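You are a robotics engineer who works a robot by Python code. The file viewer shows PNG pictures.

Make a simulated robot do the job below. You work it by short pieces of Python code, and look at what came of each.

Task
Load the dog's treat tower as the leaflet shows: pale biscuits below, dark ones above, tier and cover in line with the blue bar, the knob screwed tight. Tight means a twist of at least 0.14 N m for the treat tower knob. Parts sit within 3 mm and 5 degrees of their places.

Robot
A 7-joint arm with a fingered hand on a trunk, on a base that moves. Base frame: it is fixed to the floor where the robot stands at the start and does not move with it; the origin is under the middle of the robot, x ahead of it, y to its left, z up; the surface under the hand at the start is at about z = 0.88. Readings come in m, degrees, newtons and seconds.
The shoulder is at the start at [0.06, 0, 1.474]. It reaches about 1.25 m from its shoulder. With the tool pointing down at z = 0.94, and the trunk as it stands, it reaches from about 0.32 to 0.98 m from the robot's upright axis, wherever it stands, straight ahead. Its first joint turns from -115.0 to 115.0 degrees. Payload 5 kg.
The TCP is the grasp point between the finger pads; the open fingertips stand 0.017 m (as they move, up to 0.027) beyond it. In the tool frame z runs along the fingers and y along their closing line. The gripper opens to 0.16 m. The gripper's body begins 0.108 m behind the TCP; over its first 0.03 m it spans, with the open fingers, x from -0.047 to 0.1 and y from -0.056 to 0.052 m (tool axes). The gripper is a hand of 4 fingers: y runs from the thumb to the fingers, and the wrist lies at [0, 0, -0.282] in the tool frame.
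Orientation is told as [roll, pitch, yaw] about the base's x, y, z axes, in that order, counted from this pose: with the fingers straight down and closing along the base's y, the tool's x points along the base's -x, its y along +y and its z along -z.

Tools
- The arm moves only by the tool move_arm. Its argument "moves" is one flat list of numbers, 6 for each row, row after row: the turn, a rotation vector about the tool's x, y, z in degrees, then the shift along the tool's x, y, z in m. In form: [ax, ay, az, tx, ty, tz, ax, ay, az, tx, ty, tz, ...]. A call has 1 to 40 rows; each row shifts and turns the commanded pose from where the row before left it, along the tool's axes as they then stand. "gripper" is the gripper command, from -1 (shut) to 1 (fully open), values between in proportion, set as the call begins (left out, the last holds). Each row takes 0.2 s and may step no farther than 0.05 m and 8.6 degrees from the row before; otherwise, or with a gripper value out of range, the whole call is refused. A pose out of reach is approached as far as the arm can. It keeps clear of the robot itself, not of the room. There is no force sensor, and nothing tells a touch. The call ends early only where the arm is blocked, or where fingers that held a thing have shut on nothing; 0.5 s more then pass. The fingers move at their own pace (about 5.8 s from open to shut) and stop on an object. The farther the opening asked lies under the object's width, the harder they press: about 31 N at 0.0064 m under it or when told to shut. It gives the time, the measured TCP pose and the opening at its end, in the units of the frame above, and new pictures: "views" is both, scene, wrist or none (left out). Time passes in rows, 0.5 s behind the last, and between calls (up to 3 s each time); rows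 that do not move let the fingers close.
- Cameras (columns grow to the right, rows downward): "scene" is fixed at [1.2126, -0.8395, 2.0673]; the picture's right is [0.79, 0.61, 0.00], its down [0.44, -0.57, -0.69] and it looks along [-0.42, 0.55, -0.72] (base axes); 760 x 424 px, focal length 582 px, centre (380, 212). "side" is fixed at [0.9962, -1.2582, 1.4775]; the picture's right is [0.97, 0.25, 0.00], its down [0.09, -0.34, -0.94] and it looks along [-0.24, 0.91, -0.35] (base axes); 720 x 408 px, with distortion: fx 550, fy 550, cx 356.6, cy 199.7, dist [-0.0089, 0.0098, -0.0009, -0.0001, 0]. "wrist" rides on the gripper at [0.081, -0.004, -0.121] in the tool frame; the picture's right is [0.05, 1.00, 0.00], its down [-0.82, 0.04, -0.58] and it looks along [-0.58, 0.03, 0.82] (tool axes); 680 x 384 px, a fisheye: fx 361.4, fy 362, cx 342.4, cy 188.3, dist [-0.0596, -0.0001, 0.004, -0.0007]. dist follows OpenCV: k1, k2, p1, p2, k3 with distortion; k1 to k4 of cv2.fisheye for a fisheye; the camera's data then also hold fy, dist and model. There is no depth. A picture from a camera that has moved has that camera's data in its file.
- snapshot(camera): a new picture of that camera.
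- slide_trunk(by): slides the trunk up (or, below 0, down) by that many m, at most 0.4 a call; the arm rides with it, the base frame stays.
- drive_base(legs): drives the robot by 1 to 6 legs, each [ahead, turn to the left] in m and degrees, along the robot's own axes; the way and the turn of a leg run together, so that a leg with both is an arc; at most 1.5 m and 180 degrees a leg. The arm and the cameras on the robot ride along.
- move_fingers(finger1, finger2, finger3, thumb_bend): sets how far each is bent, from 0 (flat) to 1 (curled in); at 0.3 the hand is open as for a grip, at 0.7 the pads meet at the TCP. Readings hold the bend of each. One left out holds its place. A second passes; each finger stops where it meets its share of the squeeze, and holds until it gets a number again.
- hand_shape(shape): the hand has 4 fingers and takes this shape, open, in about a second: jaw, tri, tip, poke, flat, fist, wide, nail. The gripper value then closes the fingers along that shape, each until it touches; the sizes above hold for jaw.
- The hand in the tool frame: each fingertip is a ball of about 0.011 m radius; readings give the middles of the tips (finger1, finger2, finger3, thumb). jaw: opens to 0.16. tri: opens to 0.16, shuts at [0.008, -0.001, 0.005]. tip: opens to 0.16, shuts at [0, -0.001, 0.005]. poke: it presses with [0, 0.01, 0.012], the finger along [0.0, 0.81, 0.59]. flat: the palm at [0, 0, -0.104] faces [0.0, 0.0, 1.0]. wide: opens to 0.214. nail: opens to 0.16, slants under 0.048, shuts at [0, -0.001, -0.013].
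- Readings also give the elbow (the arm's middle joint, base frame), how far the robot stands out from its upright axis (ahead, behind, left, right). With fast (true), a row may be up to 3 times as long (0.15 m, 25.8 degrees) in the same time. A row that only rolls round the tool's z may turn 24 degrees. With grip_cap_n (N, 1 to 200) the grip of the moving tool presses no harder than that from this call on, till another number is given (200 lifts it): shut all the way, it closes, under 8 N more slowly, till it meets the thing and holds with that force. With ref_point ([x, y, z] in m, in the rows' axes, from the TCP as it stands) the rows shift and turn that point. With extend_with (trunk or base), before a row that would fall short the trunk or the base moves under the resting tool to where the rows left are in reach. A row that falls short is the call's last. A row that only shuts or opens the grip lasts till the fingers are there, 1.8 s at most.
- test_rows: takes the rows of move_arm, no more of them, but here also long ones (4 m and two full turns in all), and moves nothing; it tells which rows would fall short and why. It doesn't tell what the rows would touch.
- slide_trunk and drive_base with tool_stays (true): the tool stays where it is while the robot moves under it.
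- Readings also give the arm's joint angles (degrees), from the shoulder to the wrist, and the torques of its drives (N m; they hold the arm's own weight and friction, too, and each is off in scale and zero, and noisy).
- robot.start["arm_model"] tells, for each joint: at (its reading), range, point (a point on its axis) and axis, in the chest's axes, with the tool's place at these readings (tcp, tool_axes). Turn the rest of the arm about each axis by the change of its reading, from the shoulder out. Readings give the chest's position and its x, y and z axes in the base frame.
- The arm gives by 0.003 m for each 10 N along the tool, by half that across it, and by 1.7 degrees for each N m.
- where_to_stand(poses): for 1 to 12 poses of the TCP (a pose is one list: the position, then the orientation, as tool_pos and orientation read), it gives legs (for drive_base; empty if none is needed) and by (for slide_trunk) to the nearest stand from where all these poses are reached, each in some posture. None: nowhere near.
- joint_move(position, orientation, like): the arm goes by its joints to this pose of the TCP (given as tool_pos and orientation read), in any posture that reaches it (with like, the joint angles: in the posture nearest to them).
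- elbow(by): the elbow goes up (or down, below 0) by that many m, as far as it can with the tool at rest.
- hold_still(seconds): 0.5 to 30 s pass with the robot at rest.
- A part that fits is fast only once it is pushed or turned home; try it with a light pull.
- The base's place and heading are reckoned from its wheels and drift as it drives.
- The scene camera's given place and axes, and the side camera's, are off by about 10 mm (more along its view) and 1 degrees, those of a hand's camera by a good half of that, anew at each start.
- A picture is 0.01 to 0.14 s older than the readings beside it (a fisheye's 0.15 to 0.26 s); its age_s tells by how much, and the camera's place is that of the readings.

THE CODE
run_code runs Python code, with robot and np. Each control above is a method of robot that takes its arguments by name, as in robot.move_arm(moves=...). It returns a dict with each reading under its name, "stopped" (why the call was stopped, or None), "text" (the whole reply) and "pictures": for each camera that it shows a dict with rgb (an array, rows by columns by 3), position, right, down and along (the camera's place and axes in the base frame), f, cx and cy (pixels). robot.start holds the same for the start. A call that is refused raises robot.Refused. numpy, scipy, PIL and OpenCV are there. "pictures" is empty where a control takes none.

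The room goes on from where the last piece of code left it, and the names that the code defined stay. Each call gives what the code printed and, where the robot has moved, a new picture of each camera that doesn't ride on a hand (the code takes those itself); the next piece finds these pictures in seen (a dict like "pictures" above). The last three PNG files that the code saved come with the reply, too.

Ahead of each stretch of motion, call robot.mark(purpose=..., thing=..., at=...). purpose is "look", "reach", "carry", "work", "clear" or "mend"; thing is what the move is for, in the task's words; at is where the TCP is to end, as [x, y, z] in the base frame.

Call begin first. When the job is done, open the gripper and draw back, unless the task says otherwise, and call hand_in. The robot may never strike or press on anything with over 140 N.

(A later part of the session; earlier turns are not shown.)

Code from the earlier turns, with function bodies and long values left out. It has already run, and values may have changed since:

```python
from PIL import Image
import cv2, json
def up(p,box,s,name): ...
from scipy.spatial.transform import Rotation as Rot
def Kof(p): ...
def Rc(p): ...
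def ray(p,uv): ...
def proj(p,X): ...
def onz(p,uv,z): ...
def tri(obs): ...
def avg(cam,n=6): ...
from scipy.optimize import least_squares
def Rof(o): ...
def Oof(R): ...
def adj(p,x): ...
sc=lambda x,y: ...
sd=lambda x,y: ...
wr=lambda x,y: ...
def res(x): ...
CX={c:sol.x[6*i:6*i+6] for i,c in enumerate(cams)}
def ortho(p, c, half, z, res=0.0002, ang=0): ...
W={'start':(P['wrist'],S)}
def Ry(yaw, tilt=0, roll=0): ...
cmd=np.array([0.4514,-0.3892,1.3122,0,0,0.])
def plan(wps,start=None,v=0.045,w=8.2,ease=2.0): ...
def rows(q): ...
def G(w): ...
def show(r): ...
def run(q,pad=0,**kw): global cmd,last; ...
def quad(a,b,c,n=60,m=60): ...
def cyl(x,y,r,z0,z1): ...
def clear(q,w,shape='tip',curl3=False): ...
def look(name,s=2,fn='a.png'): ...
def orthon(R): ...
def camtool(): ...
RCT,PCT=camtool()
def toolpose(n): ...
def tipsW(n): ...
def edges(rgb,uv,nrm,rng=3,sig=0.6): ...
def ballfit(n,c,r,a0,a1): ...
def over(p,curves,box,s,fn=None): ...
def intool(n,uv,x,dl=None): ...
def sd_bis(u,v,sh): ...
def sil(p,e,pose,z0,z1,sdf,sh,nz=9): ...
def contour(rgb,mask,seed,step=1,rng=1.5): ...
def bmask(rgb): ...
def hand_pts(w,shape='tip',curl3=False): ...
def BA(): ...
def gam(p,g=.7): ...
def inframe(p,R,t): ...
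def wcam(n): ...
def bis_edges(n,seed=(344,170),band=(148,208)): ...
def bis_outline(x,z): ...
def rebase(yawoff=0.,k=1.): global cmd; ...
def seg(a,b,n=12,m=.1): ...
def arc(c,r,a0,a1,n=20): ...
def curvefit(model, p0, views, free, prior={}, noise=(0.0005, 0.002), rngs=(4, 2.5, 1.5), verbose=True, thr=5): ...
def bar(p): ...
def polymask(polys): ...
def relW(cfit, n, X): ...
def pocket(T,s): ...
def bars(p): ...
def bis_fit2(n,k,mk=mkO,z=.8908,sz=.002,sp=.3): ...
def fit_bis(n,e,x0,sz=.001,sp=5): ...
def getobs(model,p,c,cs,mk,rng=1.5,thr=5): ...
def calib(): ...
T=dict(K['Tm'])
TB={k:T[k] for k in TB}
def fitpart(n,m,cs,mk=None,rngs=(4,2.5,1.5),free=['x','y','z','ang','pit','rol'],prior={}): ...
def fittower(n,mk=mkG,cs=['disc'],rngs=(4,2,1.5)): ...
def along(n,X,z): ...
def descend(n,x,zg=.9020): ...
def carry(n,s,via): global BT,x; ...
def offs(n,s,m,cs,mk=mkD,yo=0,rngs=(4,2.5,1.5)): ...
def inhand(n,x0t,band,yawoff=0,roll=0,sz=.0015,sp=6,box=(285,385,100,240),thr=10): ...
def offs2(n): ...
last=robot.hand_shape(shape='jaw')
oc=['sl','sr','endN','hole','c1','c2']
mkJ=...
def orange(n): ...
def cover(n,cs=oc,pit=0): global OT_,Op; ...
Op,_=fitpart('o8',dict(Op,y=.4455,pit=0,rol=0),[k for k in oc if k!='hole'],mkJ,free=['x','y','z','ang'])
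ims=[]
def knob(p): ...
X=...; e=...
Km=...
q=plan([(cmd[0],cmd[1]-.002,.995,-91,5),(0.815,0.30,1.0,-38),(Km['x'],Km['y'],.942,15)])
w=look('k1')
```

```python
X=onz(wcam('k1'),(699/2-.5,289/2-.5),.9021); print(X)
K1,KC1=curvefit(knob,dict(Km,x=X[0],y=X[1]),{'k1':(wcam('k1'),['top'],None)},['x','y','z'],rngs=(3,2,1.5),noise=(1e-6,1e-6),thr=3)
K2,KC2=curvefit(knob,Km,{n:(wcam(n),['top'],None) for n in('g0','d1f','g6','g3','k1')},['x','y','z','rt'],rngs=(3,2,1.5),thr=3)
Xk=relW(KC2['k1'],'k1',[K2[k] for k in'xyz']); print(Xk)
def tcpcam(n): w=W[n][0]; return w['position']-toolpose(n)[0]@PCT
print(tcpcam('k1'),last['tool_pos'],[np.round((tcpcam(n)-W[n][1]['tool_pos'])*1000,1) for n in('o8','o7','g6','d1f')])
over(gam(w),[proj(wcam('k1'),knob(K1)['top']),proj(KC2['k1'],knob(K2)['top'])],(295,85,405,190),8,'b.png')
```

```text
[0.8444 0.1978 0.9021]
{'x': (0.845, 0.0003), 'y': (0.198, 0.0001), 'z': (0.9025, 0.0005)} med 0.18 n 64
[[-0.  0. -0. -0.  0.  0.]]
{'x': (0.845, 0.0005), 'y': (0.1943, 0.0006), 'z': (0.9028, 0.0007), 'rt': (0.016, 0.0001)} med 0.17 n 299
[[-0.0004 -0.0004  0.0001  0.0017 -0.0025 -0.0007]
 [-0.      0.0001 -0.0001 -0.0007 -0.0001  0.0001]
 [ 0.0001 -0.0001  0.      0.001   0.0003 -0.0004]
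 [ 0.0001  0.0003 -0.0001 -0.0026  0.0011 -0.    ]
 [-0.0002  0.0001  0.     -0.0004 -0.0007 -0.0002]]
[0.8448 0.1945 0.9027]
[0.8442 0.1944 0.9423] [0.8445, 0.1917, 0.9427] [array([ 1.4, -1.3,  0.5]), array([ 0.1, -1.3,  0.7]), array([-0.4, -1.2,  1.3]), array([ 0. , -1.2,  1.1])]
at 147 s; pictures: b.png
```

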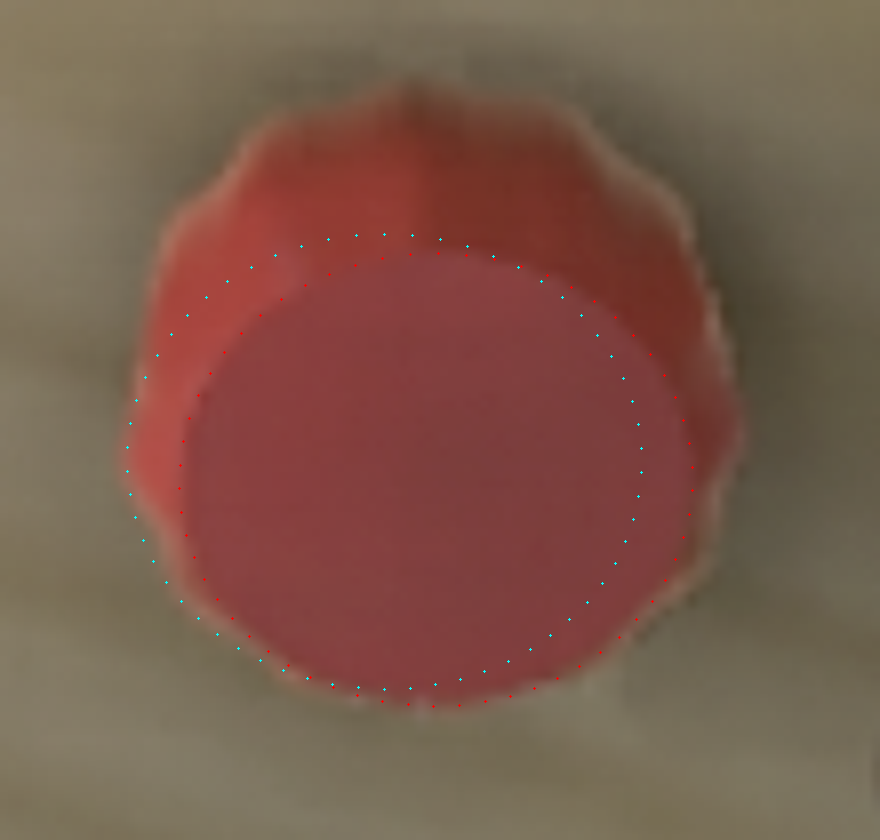

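```python
print(PCT); RCT2,PCT=camtool(); print(PCT,Rot.from_matrix(RCT2@RCT.T).as_rotvec(degrees=True)); RCT=RCT2
def camT():
    c=dict(W['k1'][0]); c['position']=PCT; c['right'],c['down'],c['along']=RCT.T; return adj(c,CX['wrist'])
cT=camT()
for uv,z in[((399.7,180.06),.006),((447.5,181.57),.0063),((462.68,119.34),.006),((435,232.5),.0063)]:
    d_=ray(cT,uv); print(cT['position']+d_*(z-cT['position'][2])/d_[2])
d=np.array([K1[k] for k in'xyz'])-tcpcam('k1'); print(d)
d[2]+=0.0
run(plan([cmd+[d[0],d[1],-.018,0,0,0],cmd+[*d,0,0,0]],v=.014),pad=2); w=look('k2')
def fitknob(n,XT,free=['x','y','z'],rngs=(4,2,1.5)):
    R,_=toolpose(n); t=tcpcam(n); X=t+R@np.array(XT)
    p,_=curvefit(knob,dict(Km,x=X[0],y=X[1],z=X[2],ax=0,ay=0),{n:(wcam(n),['top'],None)},free,rngs=rngs,noise=(1e-6,1e-6),thr=3)
    X=np.array([p[k] for k in'xyz']); print('knob in tool',R.T@(X-t)); return p,X,R.T@(X-t)
Kp,Xk,KT=fitknob('k2',[0,0,0]); over(gam(w),[proj(wcam('k2'),knob(Kp)['top'])],(260,100,430,250),6,'b.png')
```

```text
[ 0.0815 -0.0044 -0.1207]
[ 0.0806 -0.0042 -0.1207] [-0.0031 -0.1379  0.0267]
[-0.0002  0.0244  0.006 ]
[0.0001 0.0459 0.0063]
[0.03   0.0461 0.006 ]
[-0.0294  0.0464  0.0063]
[ 0.002   0.0041 -0.0396]
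t 148.1 pos [0.8474, 0.1977, 0.9004] ori [0.1, 0.2, 14.9] err mm [ 0.   0.3 -2. ] deg [ 0.05  0.22 -0.1 ] w 0.052 stop None
  tips [[0.0301, 0.0374, 0.0059], [0.0001, 0.037, 0.0063], [-0.0305, 0.0371, 0.0058], [0.0003, -0.0384, 0.0047]] bend [0.57, 0.57, 0.57, 0.57] 
  q [-16.2, 79.4, -4.0, 63.2, 6.4, 37.7, -94.5] tq [3.35, -40.17, -0.97, -5.34, -0.1, -0.36, -0.11] elbow [0.5395, 0.135, 1.522] chest [0.0, -0.0, 1.4753]
{'x': (0.8448, 0.0002), 'y': (0.1959, 0.0001), 'z': (0.9014, 0.0003)} med 0.18 n 65
[[ 0. -0. -0. -0.  0.  0.]]
knob in tool [ 0.0018 -0.0009 -0.0005]
at 148 s; pictures: scene, side, a.png, b.png
```

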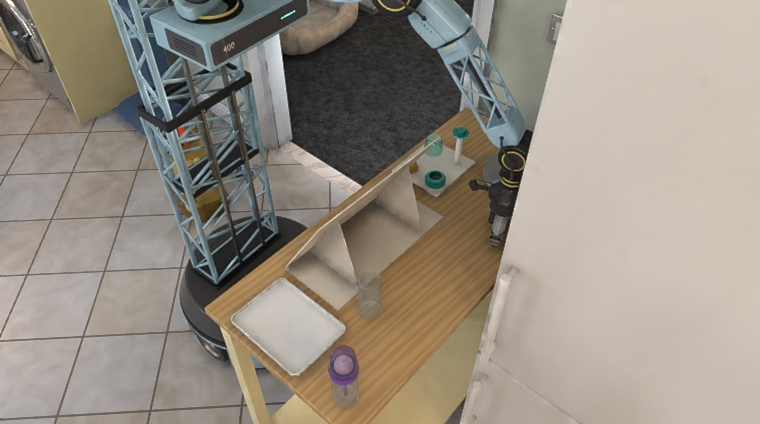

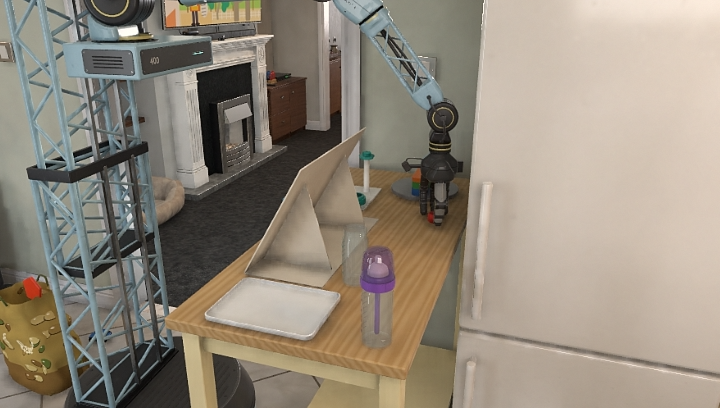

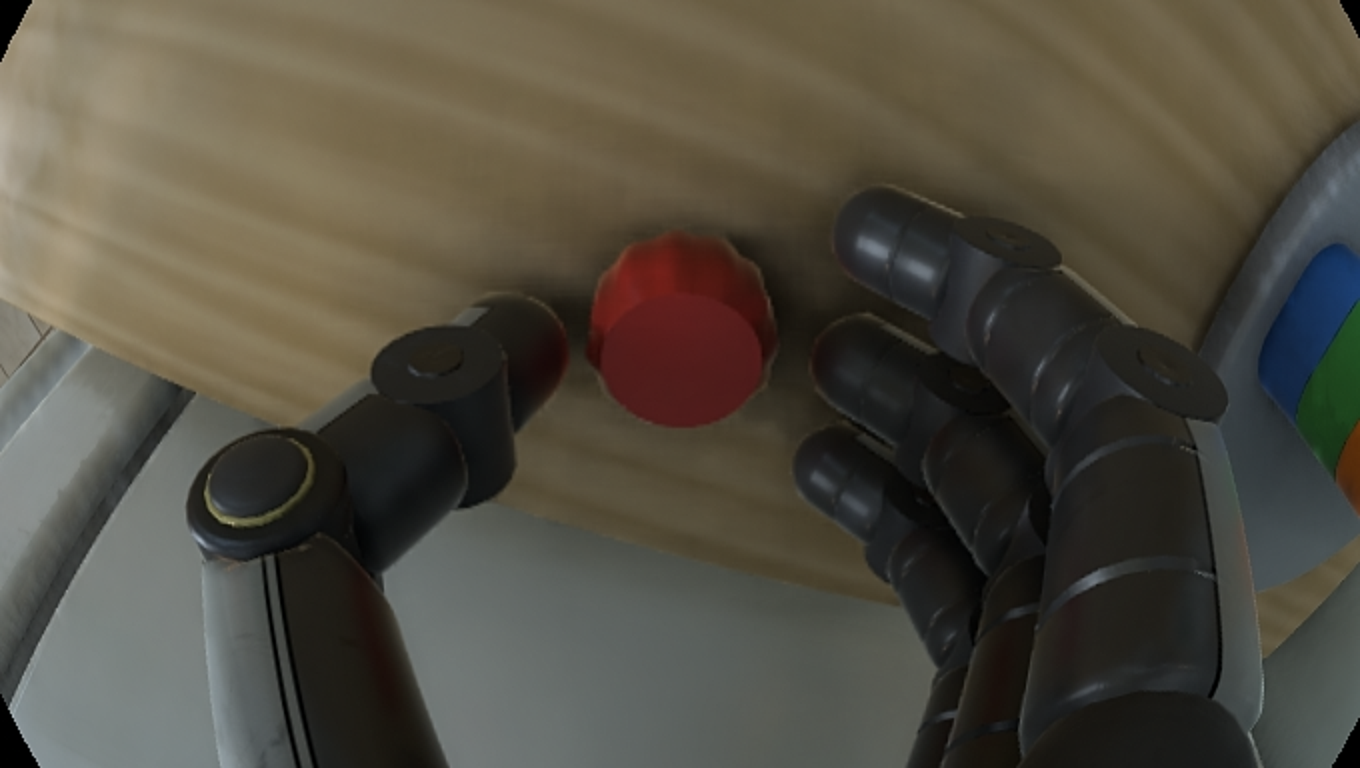

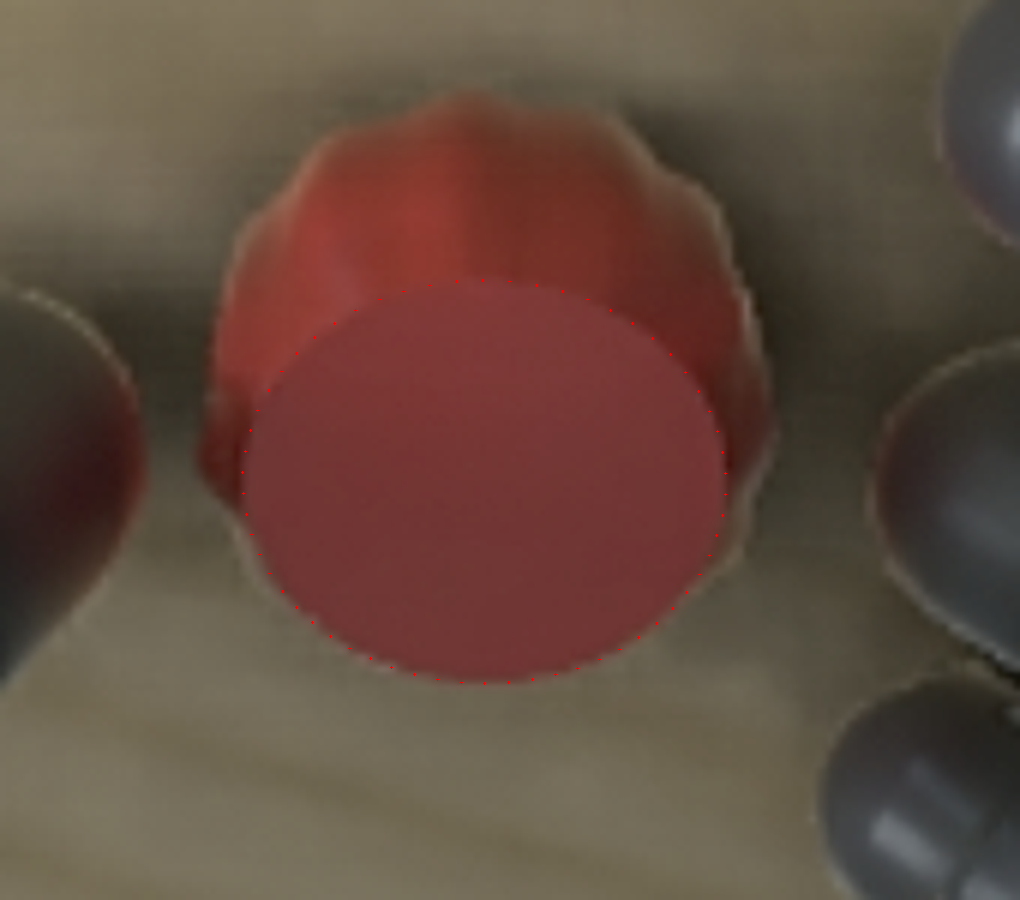

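```python
d=Ry(15)@[.0016,-.0008,0]
run(np.array([cmd,cmd+[*(d/2),7.5,0,0],cmd+[*d,15,0,0]]),gripper=G(.046))
run(np.array([cmd,cmd]),pad=2,gripper=G(.029),grip_cap_n=16); w=look('k3')
Kp,Xk,KT=fitknob('k3',[0,0,0]); over(gam(w),[proj(wcam('k3'),knob(Kp)['top'])],(260,100,430,250),6,'b.png')
```

```text
t 149.0 pos [0.846, 0.1961, 0.9021] ori [0.0, 0.2, 30.1] err mm [-0.  -0.2 -0.3] deg [-0.1   0.17  0.1 ] w 0.0448 stop None
  tips [[0.0302, 0.0326, 0.0066], [-0.0003, 0.0336, 0.0063], [-0.0304, 0.0327, 0.0065], [0.0004, -0.0344, 0.0036]] bend [0.59, 0.59, 0.59, 0.59] 
  q [-14.4, 79.2, -0.8, 63.6, 1.1, 37.4, -106.8] tq [1.88, -39.64, -0.12, -6.39, 0.0, -0.22, -0.11] elbow [0.5412, 0.1214, 1.5259] chest [-0.0001, -0.0, 1.4753]
t 150.7 pos [0.8469, 0.1966, 0.9026] ori [0.0, 0.1, 30.0] err mm [0.9 0.3 0.2] deg [-0.05  0.09 -0.  ] w 0.0305 stop None
  tips [[0.0296, 0.0187, 0.0038], [-0.0001, 0.0319, 0.0076], [-0.0296, 0.0188, 0.004], [-0.0003, -0.0255, 0.0031]] bend [0.67, 0.59, 0.66, 0.63] 
  q [-14.4, 79.2, -0.7, 63.6, 1.2, 37.4, -106.7] tq [2.74, -39.19, 0.12, -5.39, 0.01, -0.28, -0.12] elbow [0.5409, 0.123, 1.5256] chest [-0.0002, 0.0001, 1.4753]
{'x': (0.841, 0.0006), 'y': (0.1956, 0.0003), 'z': (0.9081, 0.0009)} med 0.41 n 20
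[[ 0. -0. -0. -0. -0. -0.]]
knob in tool [ 0.0042  0.0016 -0.0053]
at 151 s; pictures: scene, side, a.png, b.png
```

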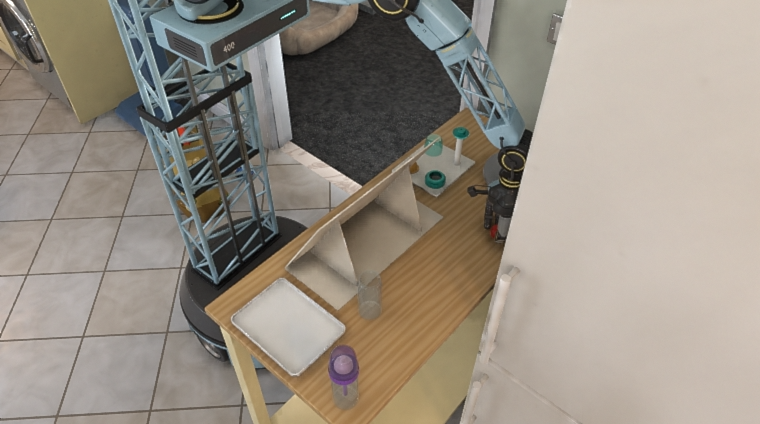

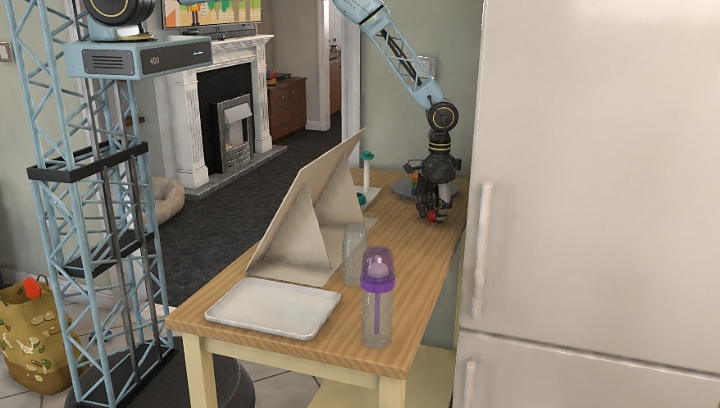

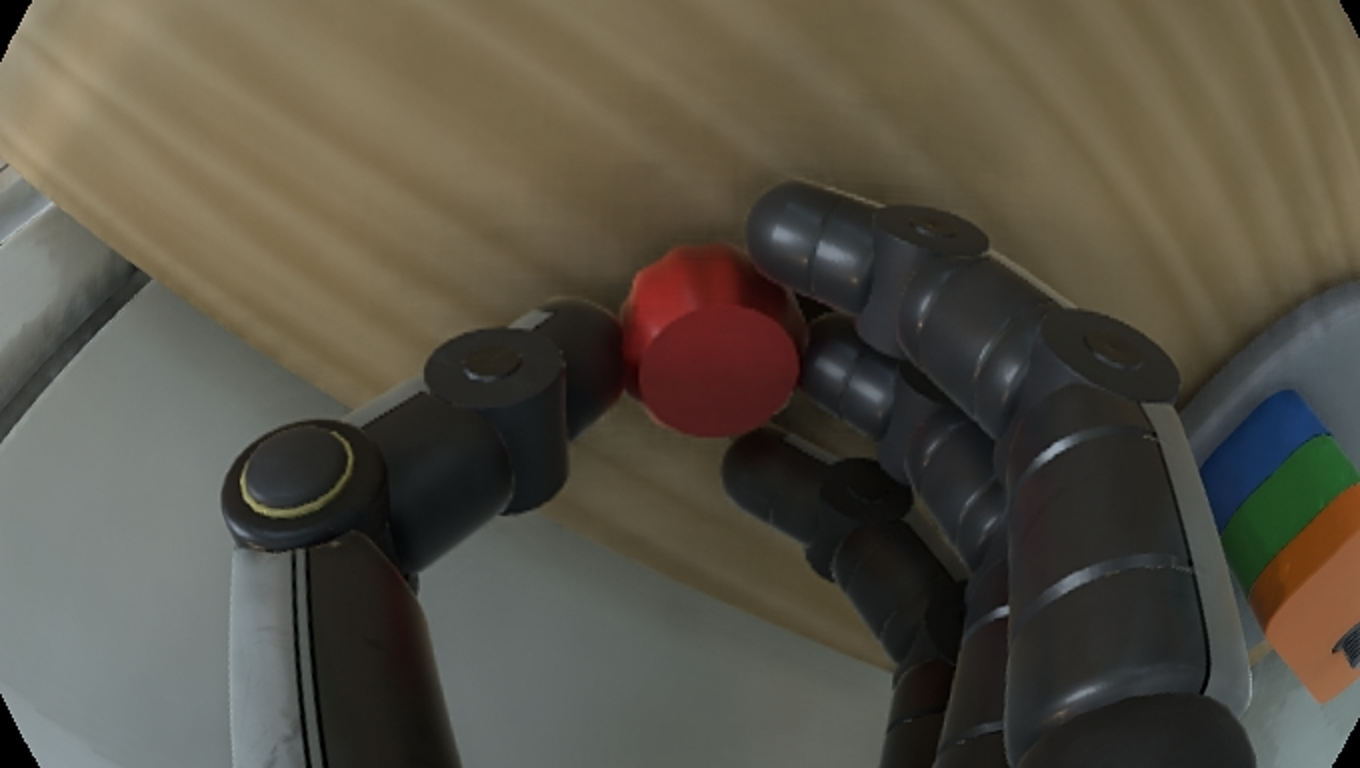

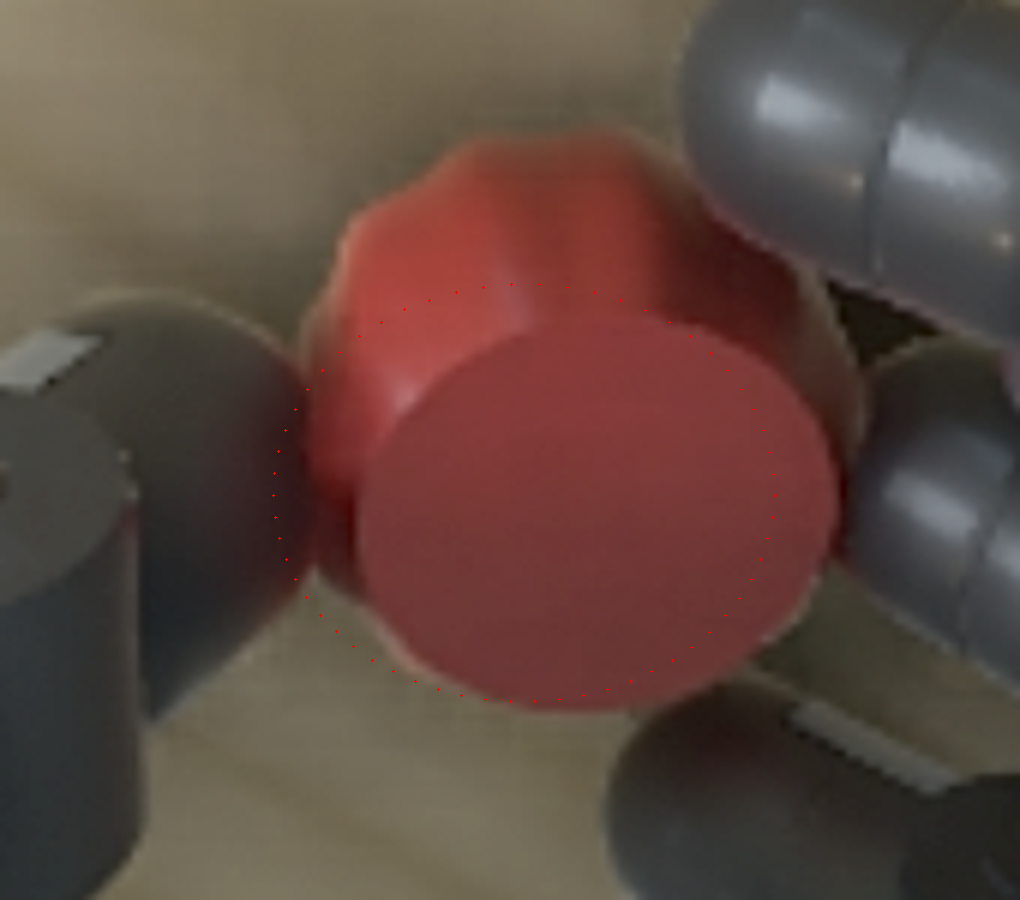

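```python
def redmask(rgb): f=rgb.astype(float); return (f[...,0]>1.9*f[...,1])&(f[...,0]>45)&(f[...,1]<1.35*f[...,2]+6)
def knob_sil(c,e,x,sh):
    # x: xyz of top, ax, ay, phase ; sh: r, rib, chamfer top, h, chamfer bottom
    R=Rot.from_euler('xy',x[3:5],degrees=True).as_matrix(); q=inframe(c,R,x[:3]); d=ray(q,e); o=q['position']
    r,rib,ct,h,cb=sh; z=np.r_[0,-ct/2,np.linspace(-ct,-h+cb,14),-h+cb/2,-h]; wv=np.r_[0,.5,np.ones(14),.5,0]
    t=(z[None]-o[2])/d[:,2:3]; X=o[0]+t*d[:,0:1]; Y=o[1]+t*d[:,1:2]
    rr=(1-wv)*Km['rt']+wv*(r+rib*np.cos(12*(np.arctan2(Y,X)-np.radians(x[5]))))
    return (np.hypot(X,Y)-rr).min(1)*361/t.mean(1)
def fitknob2(n,uv,sh,shape=False,mk=None,show_=True):
    c=wcam(n); w=W[n][0]; R,_=toolpose(n); t=tcpcam(n); X=onz(c,uv,t[2]+.0005)
    p,_=curvefit(knob,dict(Km,x=X[0],y=X[1],z=X[2],ax=0,ay=0),{n:(c,['top'],None)},['x','y','z']+([] if shape else['ax','ay']),rngs=(3,2,1.5),noise=(1e-6,1e-6),thr=3,verbose=False)
    _,ok,et,N=getobs(knob,p,c,['top'],None,thr=3)[0]
    reg=np.zeros((384,680),bool); reg[int(uv[1])-75:int(uv[1])+40,int(uv[0])-56:int(uv[0])+56]=1
    e=contour(w['rgb'],redmask(w['rgb'])&reg,uv); e=e[e[:,1]<uv[1]+10]
    if mk is not None: e=e[~mk[e[:,1].round().astype(int),e[:,0].round().astype(int)]]
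    def f(v):
        x=v[:6]; s=v[6:] if shape else sh
        M=knob(dict(Km,x=x[0],y=x[1],z=x[2],ax=x[3],ay=x[4]))['top'][ok]
        return np.r_[((proj(c,M)-et)*N).sum(1)/.4,knob_sil(c,e,x,s)/.7,x[3:5]/(.05 if shape else 20),(np.array(s)-sh)/.001]
    s=min((least_squares(f,np.r_[[p[k] for k in('x','y','z','ax','ay')],ph,sh if shape else[]],loss='soft_l1',x_scale='jac') for ph in(0,10,20)),key=lambda s:s.cost)
    x=s.x[:6]; ax=R.T@Rot.from_euler('xy',x[3:5],degrees=True).apply([0,0,1]); XT=R.T@(x[:3]-t)
    print(n,x,'med',np.median(np.abs(s.fun)).round(2),'in tool',XT,'axis lean in tool (x,y) deg',np.degrees(ax[:2]).round(2),'phase-yaw',round((x[5]-Oof(R)[2])%30,1))
    if show_: over(gam(w),[proj(c,knob(dict(Km,x=x[0],y=x[1],z=x[2],ax=x[3],ay=x[4]))['top']),e],(260,100,430,250),6,'b.png')
    return s.x,XT,ax
v,_,_=fitknob2('k2',(260+484/6,100+482/6),[.0185,.0007,.003,.0245,.003],True); KS=v[6:]; print(KS)
mkK=polymask([[(735,170),(1000,170),(1000,420),(790,420),(790,300),(735,262)],[(560,300),(632,300),(636,400),(560,400)]])
v,KT,KA=fitknob2('k3',(260+597/6,100+514/6),KS,mk=mkK)
```

```text
k2 [ 0.8446  0.1957  0.9018 -0.8351 -0.013  -3.2491] med 0.76 in tool [ 0.002  -0.001  -0.0008] axis lean in tool (x,y) deg [-0.06  0.82] phase-yaw 11.8
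[0.019  0.0003 0.0148 0.0233 0.0046]
k3 [ 0.8404  0.2011  0.9068 -5.9704 -0.2743 -7.5987] med 1.24 in tool [ 0.002   0.0067 -0.004 ] axis lean in tool (x,y) deg [-2.5   5.37] phase-yaw 22.5
at 151 s; pictures: b.png
```

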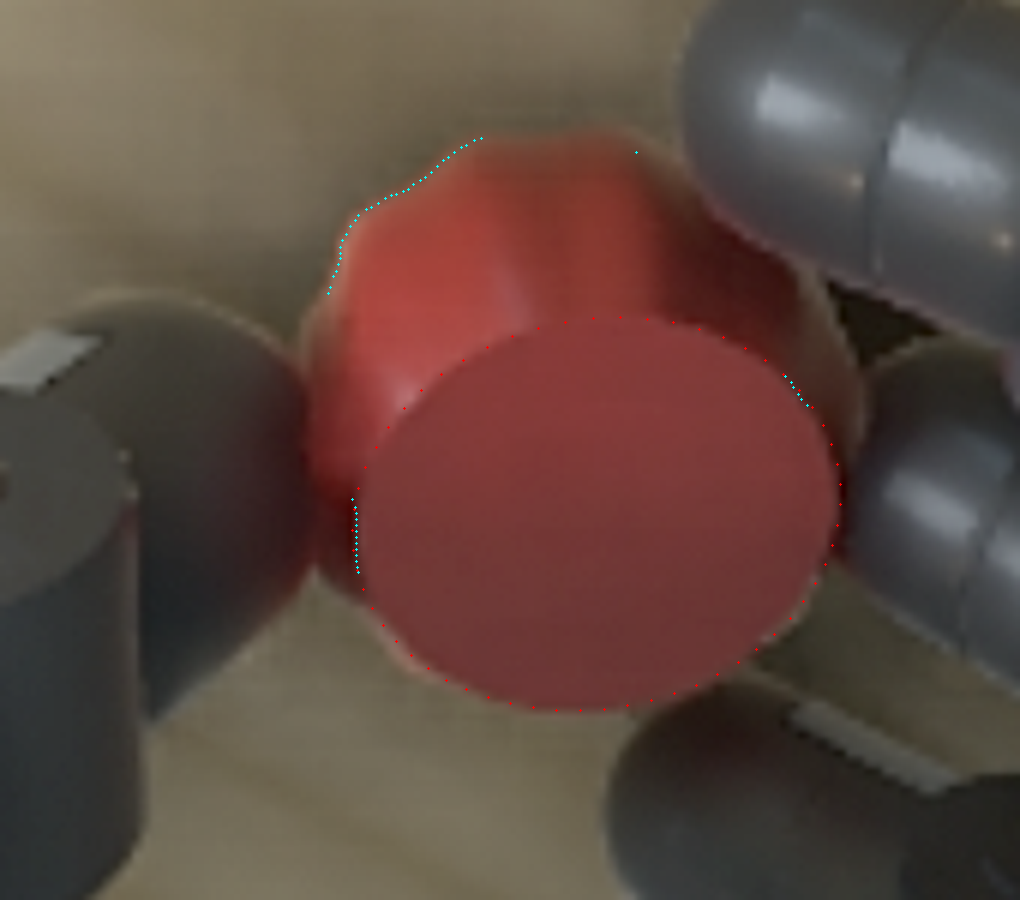

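```python
def ktop(n,uv,z0=.0005,fix=None):
    c=wcam(n); R,_=toolpose(n); t=tcpcam(n); X=onz(c,uv,t[2]+z0)
    p,_=curvefit(knob,dict(Km,x=X[0],y=X[1],z=X[2],ax=0,ay=0),{n:(c,['top'],None)},['x','y','z','ax','ay'],rngs=(3,2,1.5,1.5),noise=(1e-6,1e-6),thr=3)
    X=np.array([p[k] for k in'xyz']); a=Rot.from_euler('xy',[p['ax'],p['ay']],degrees=True).apply([0,0,1])
    print(n,'in tool',R.T@(X-t),'lean',np.degrees((R.T@a)[:2]).round(1),'tips under top',((X-(np.array(W[n][1]['fingertips'])@R.T+t))@a*1000).round(1))
    return p,X,R.T@(X-t),R.T@a
ktop('k1',(699/2-.5,289/2-.5),-.04); ktop('k2',(260+484/6,100+482/6)); ktop('k3',(260+597/6,100+514/6))
a=over(avg('side'),[],(405,185,460,235),14); b=over(avg('scene'),[],(470,200,525,250),14); Image.fromarray(np.hstack([a,b])).save('a.png')
up(gam(W['k3'][0]),(590,180,680,384),6,'b.png'); up(gam(W['g6'][0]),(300,150,390,250),10,'c.png')
```

```text
{'x': (0.8447, 0.0005), 'y': (0.1979, 0.0002), 'z': (0.9034, 0.0009), 'ax': (-0.0416, 0.977), 'ay': (0.8828, 1.0059)} med 0.26 n 66
[[ 0.  0.  0. -0.  0. -0.]]
k1 in tool [-0.0027  0.0034  0.0388] lean [-0.7 -0.1] tips under top [-32.4 -32.3 -33.2 -34.1]
{'x': (0.8445, 0.0003), 'y': (0.1958, 0.0001), 'z': (0.9019, 0.0005), 'ax': (-0.6851, 0.6246), 'ay': (0.5263, 0.6357)} med 0.15 n 65
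[[-0. -0. -0.  0. -0.  0.]]
k2 in tool [ 0.0021 -0.0009 -0.001 ] lean [-0.5  0.5] tips under top [6.8 6.9 6.1 6. ]
{'x': (0.8415, 0.0003), 'y': (0.202, 0.0002), 'z': (0.9049, 0.0005), 'ax': (-3.7691, 0.6237), 'ay': (-1.8069, 0.6544)} med 0.27 n 64
[[ 0.  0.  0.  0.  0. -0.]]
k3 in tool [ 0.0006  0.0069 -0.0021] lean [-0.1  4.2] tips under top [5.  7.8 5.1 7.6]
at 151 s; pictures: a.png, b.png, c.png
```

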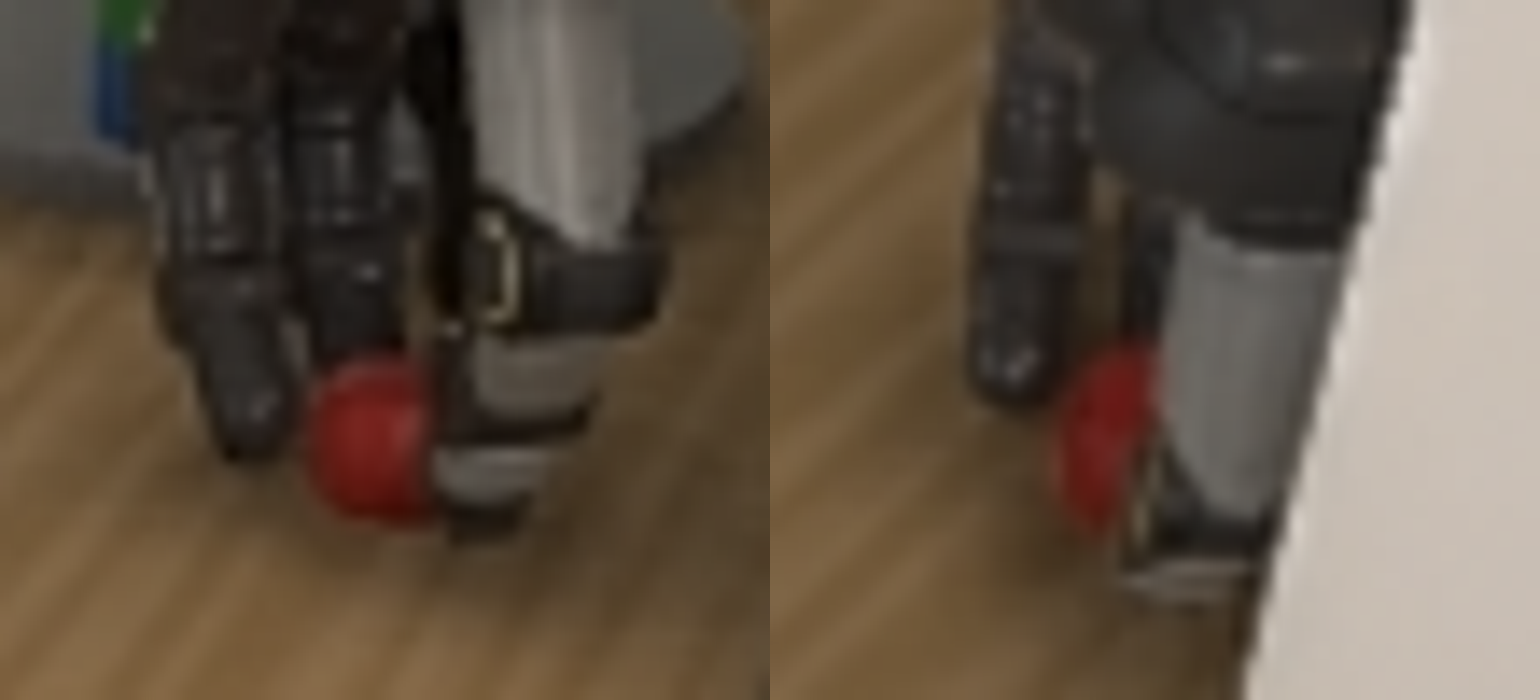

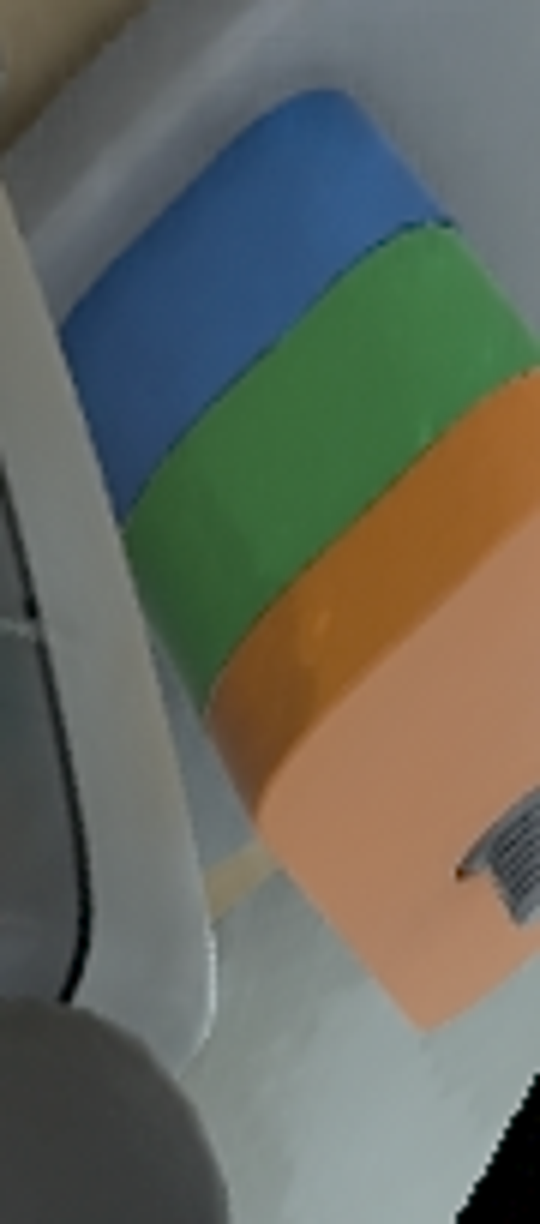

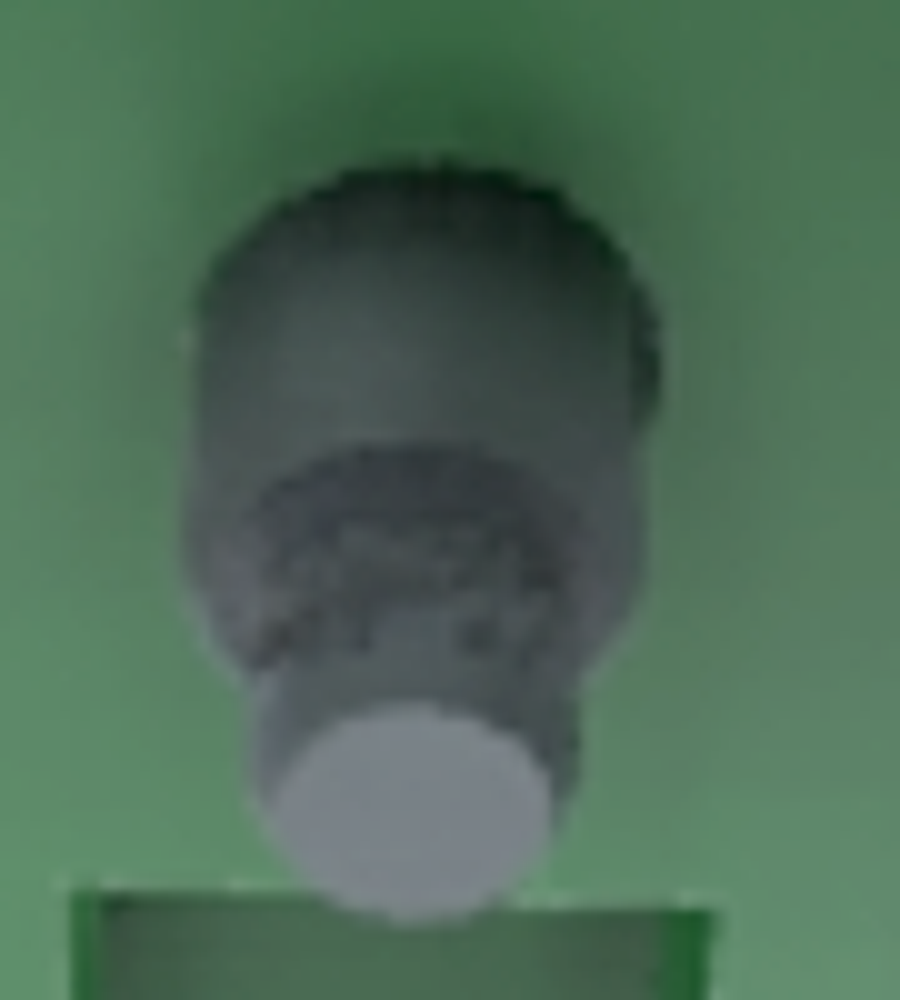

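```python
Kp,Xk,KT,KA=ktop('k3',(260+597/6,100+514/6))
ori=(85,0,-4.2); tg=np.array([T['x'],T['y'],.998])-Ry(*ori)@KT
robot.mark(purpose='carry',thing='knob',at=[float(tg[0]),float(tg[1]),0.98])
q=np.vstack([cmd,plan([(0.844,0.20,0.945,34,0,-1),(0.812,0.30,1.008,60,0,-3),(tg[0]+.004,tg[1]-.03,1.01,82,0,-4.2),(*tg,*ori)],start=cmd+[0,0,.007,0,0,0],v=.035)]); print(len(q),clear(q,.04,'jaw'))
run(q,pad=3); w=look('k4'); up(avg('side'),(380,120,470,210),9,'b.png')
```

```text
{'x': (0.8415, 0.0003), 'y': (0.202, 0.0002), 'z': (0.9049, 0.0005), 'ax': (-3.7691, 0.6237), 'ay': (-1.8069, 0.6544)} med 0.27 n 64
[[ 0.  0.  0.  0.  0. -0.]]
k3 in tool [ 0.0006  0.0069 -0.0021] lean [-0.1  4.2] tips under top [5.  7.8 5.1 7.6]
14 {'fridge': (0.049, 2, (-0.037, -0.046, -0.157))}
t 154.4 pos [0.7888, 0.4466, 0.993] ori [3.9, 0.0, 84.8] err mm [ 0.7  0.1 -2.4] deg [-0.03 -0.3  -0.2 ] w 0.0303 stop None
  tips [[0.0294, 0.0216, 0.0061], [0.0004, 0.03, 0.0069], [-0.0306, 0.0225, 0.0059], [-0.0007, -0.0278, 0.0039]] bend [0.64, 0.6, 0.64, 0.62] 
  q [-25.8, 77.0, 11.0, 54.9, -10.8, 52.1, -139.3] tq [2.94, -41.84, 2.39, -7.62, 0.01, -0.08, -0.18] elbow [0.5039, 0.2227, 1.5464] chest [-0.0005, 0.0009, 1.4742]
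at 154 s; pictures: scene, side, a.png, b.png
```

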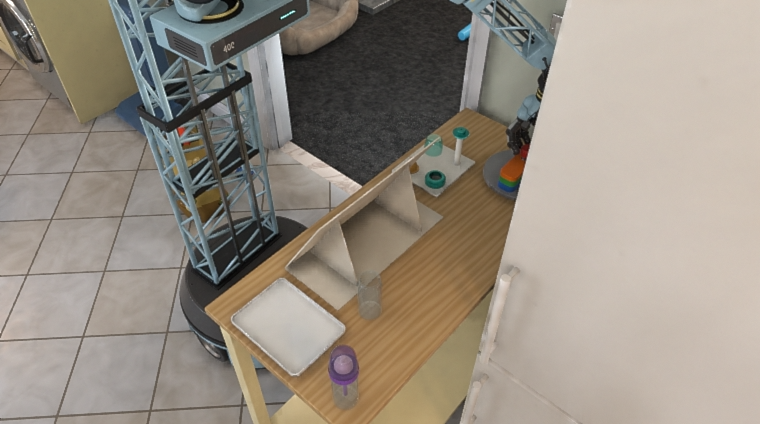

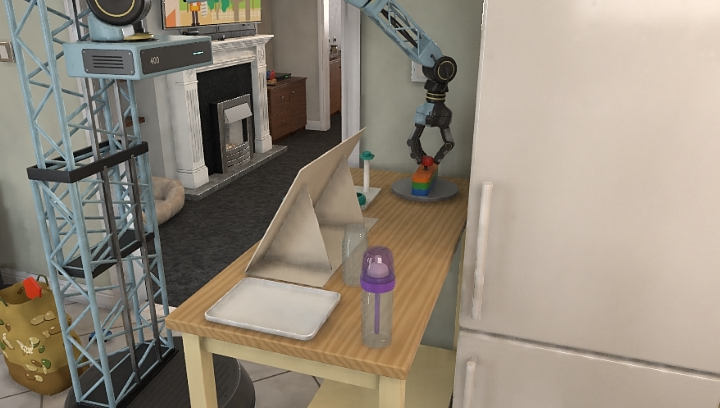

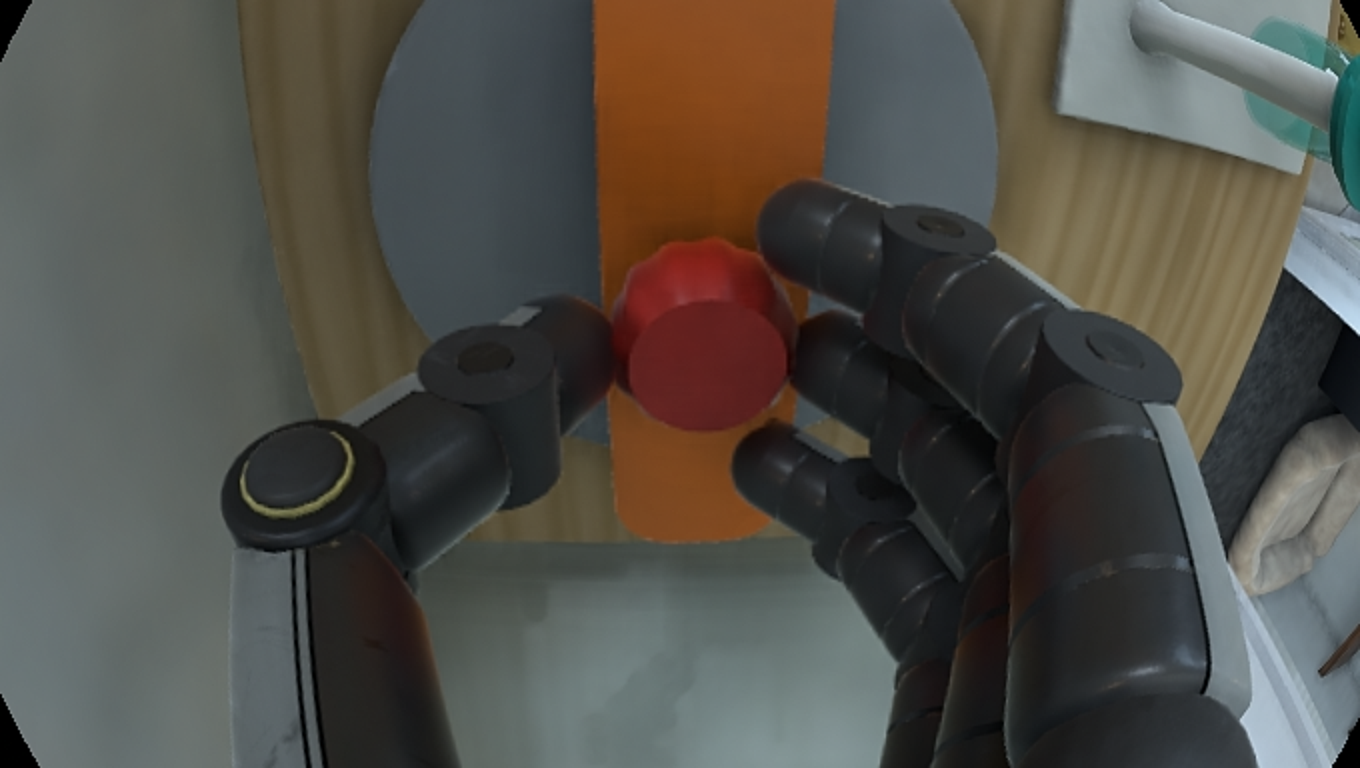

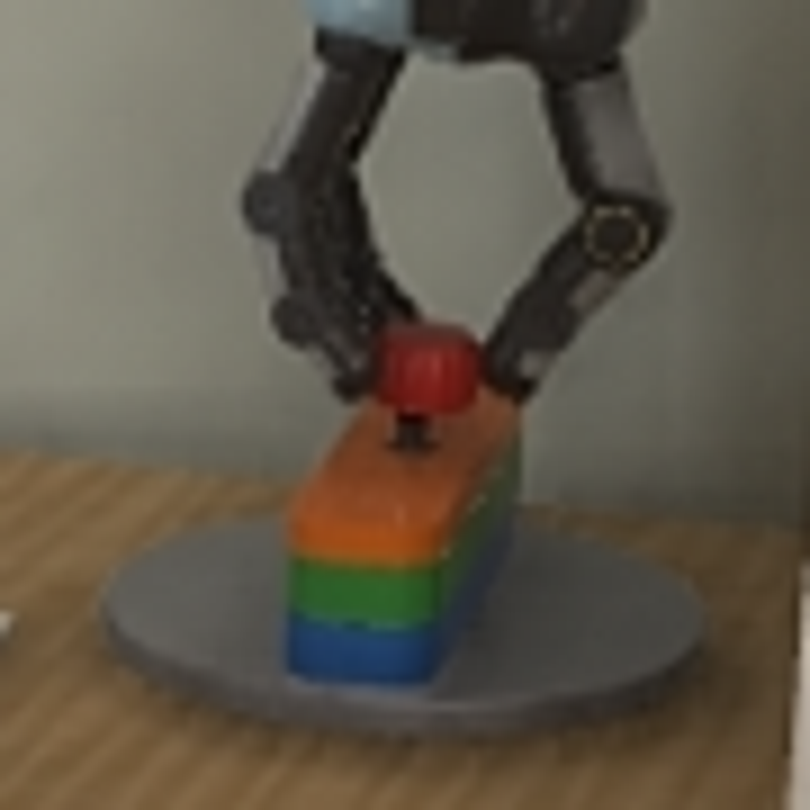

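```python
mkH=polymask([[(210,768),(210,450),(330,405),(410,350),(520,288),(600,285),(640,240),(720,228),(750,225),(770,170),(1005,205),(1195,350),(1270,768),(855,768),(880,610),(800,570),(720,490),(720,440),(610,400),(570,500),(430,580),(465,768)]])
def stack(p):
    A=bar(dict(T,x=p['x'],y=p['y'],z=p['z'])); B=bar(dict(TB,x=p['x']+p.get('dx',0),y=p['y']+p.get('dy',0),z=p['z']+.0348,ang=p['ang'],h=.0125))
    B['disc']=arc((p['x'],p['y'],p['z']-T['h']),T['rd'],0,357,120); return B
def hull_mask(c,p):
    M=stack(p); X=np.vstack([M[k] for k in('sl','sr','c1','c2','c3','c4')]); uv=proj(c,np.vstack([X,X-[0,0,.058]]))
    m=np.zeros((384,680),np.uint8); cv2.fillConvexPoly(m,cv2.convexHull(uv.astype(np.int32)),1); return cv2.dilate(m,np.ones((11,11)))>0
def fitstack(n,p0=None,mk=None,pic=False):
    c=wcam(n); mk=mkH if mk is None else mk; p=dict(x=T['x'],y=T['y'],z=T['z'],ang=86.95,dx=0,dy=0) if p0 is None else dict(p0)
    p,_=curvefit(stack,p,{'a':(c,['disc'],mk|hull_mask(c,p))},['x','y','z'],rngs=(7,4,2),noise=(1e-6,1e-6),verbose=False)
    pd=np.array([p[k] for k in'xyz'])
    p,_=curvefit(stack,p,{'a':(c,['disc'],mk|hull_mask(c,p)),'b':(c,['sl','sr','endF','endN','c1','c2','c3','c4'],mk)},['x','y','z','ang','dx','dy'],prior={'dx':(0,.0005),'dy':(0,.0005)},rngs=(5,3,1.5),noise=(1e-6,1e-6)); print('disc only',pd)
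    if pic: over(gam(c),[proj(c,np.vstack([stack(p)[k] for k in('disc','sl','sr','endF','endN','c1','c2','c3','c4')]))],(100,0,580,330),3,'a.png')
    return p
Kp,Xk,KT,KA=ktop('k4',(708/2,365/2),.001)
Sp=fitstack('k4',pic=True)
R_,_=toolpose('k4'); kb=Xk-R_@KA*.0245; print('knob bottom',kb,'off',np.array([Sp['x'],Sp['y'],Sp['z']+T['hp']])-kb)
```

```text
{'x': (0.785, 0.0001), 'y': (0.4474, 0.0004), 'z': (0.9937, 0.0005), 'ax': (-0.2082, 0.6271), 'ay': (0.0847, 0.6285)} med 0.16 n 64
[[-0. -0. -0. -0. -0.  0.]]
k4 in tool [ 0.0006  0.0046 -0.0002] lean [-0.2  3.8] tips under top [5.2 5.4 4.8 6.2]
{'x': (0.7811, 0.0001), 'y': (0.4499, 0.0003), 'z': (0.915, 0.0002), 'ang': (86.95, 0.0691), 'dx': (0.0001, 0.0001), 'dy': (0.0006, 0.0004)} med 0.16 n 123
[[-0.  0. -0. -0. -0. -0.]
 [ 0. -0.  0.  0.  0. -0.]]
disc only [0.7811 0.4496 0.9147]
knob bottom [0.7849 0.4473 0.9692] off [-0.0039  0.0026 -0.0049]
at 154 s; pictures: a.png
```

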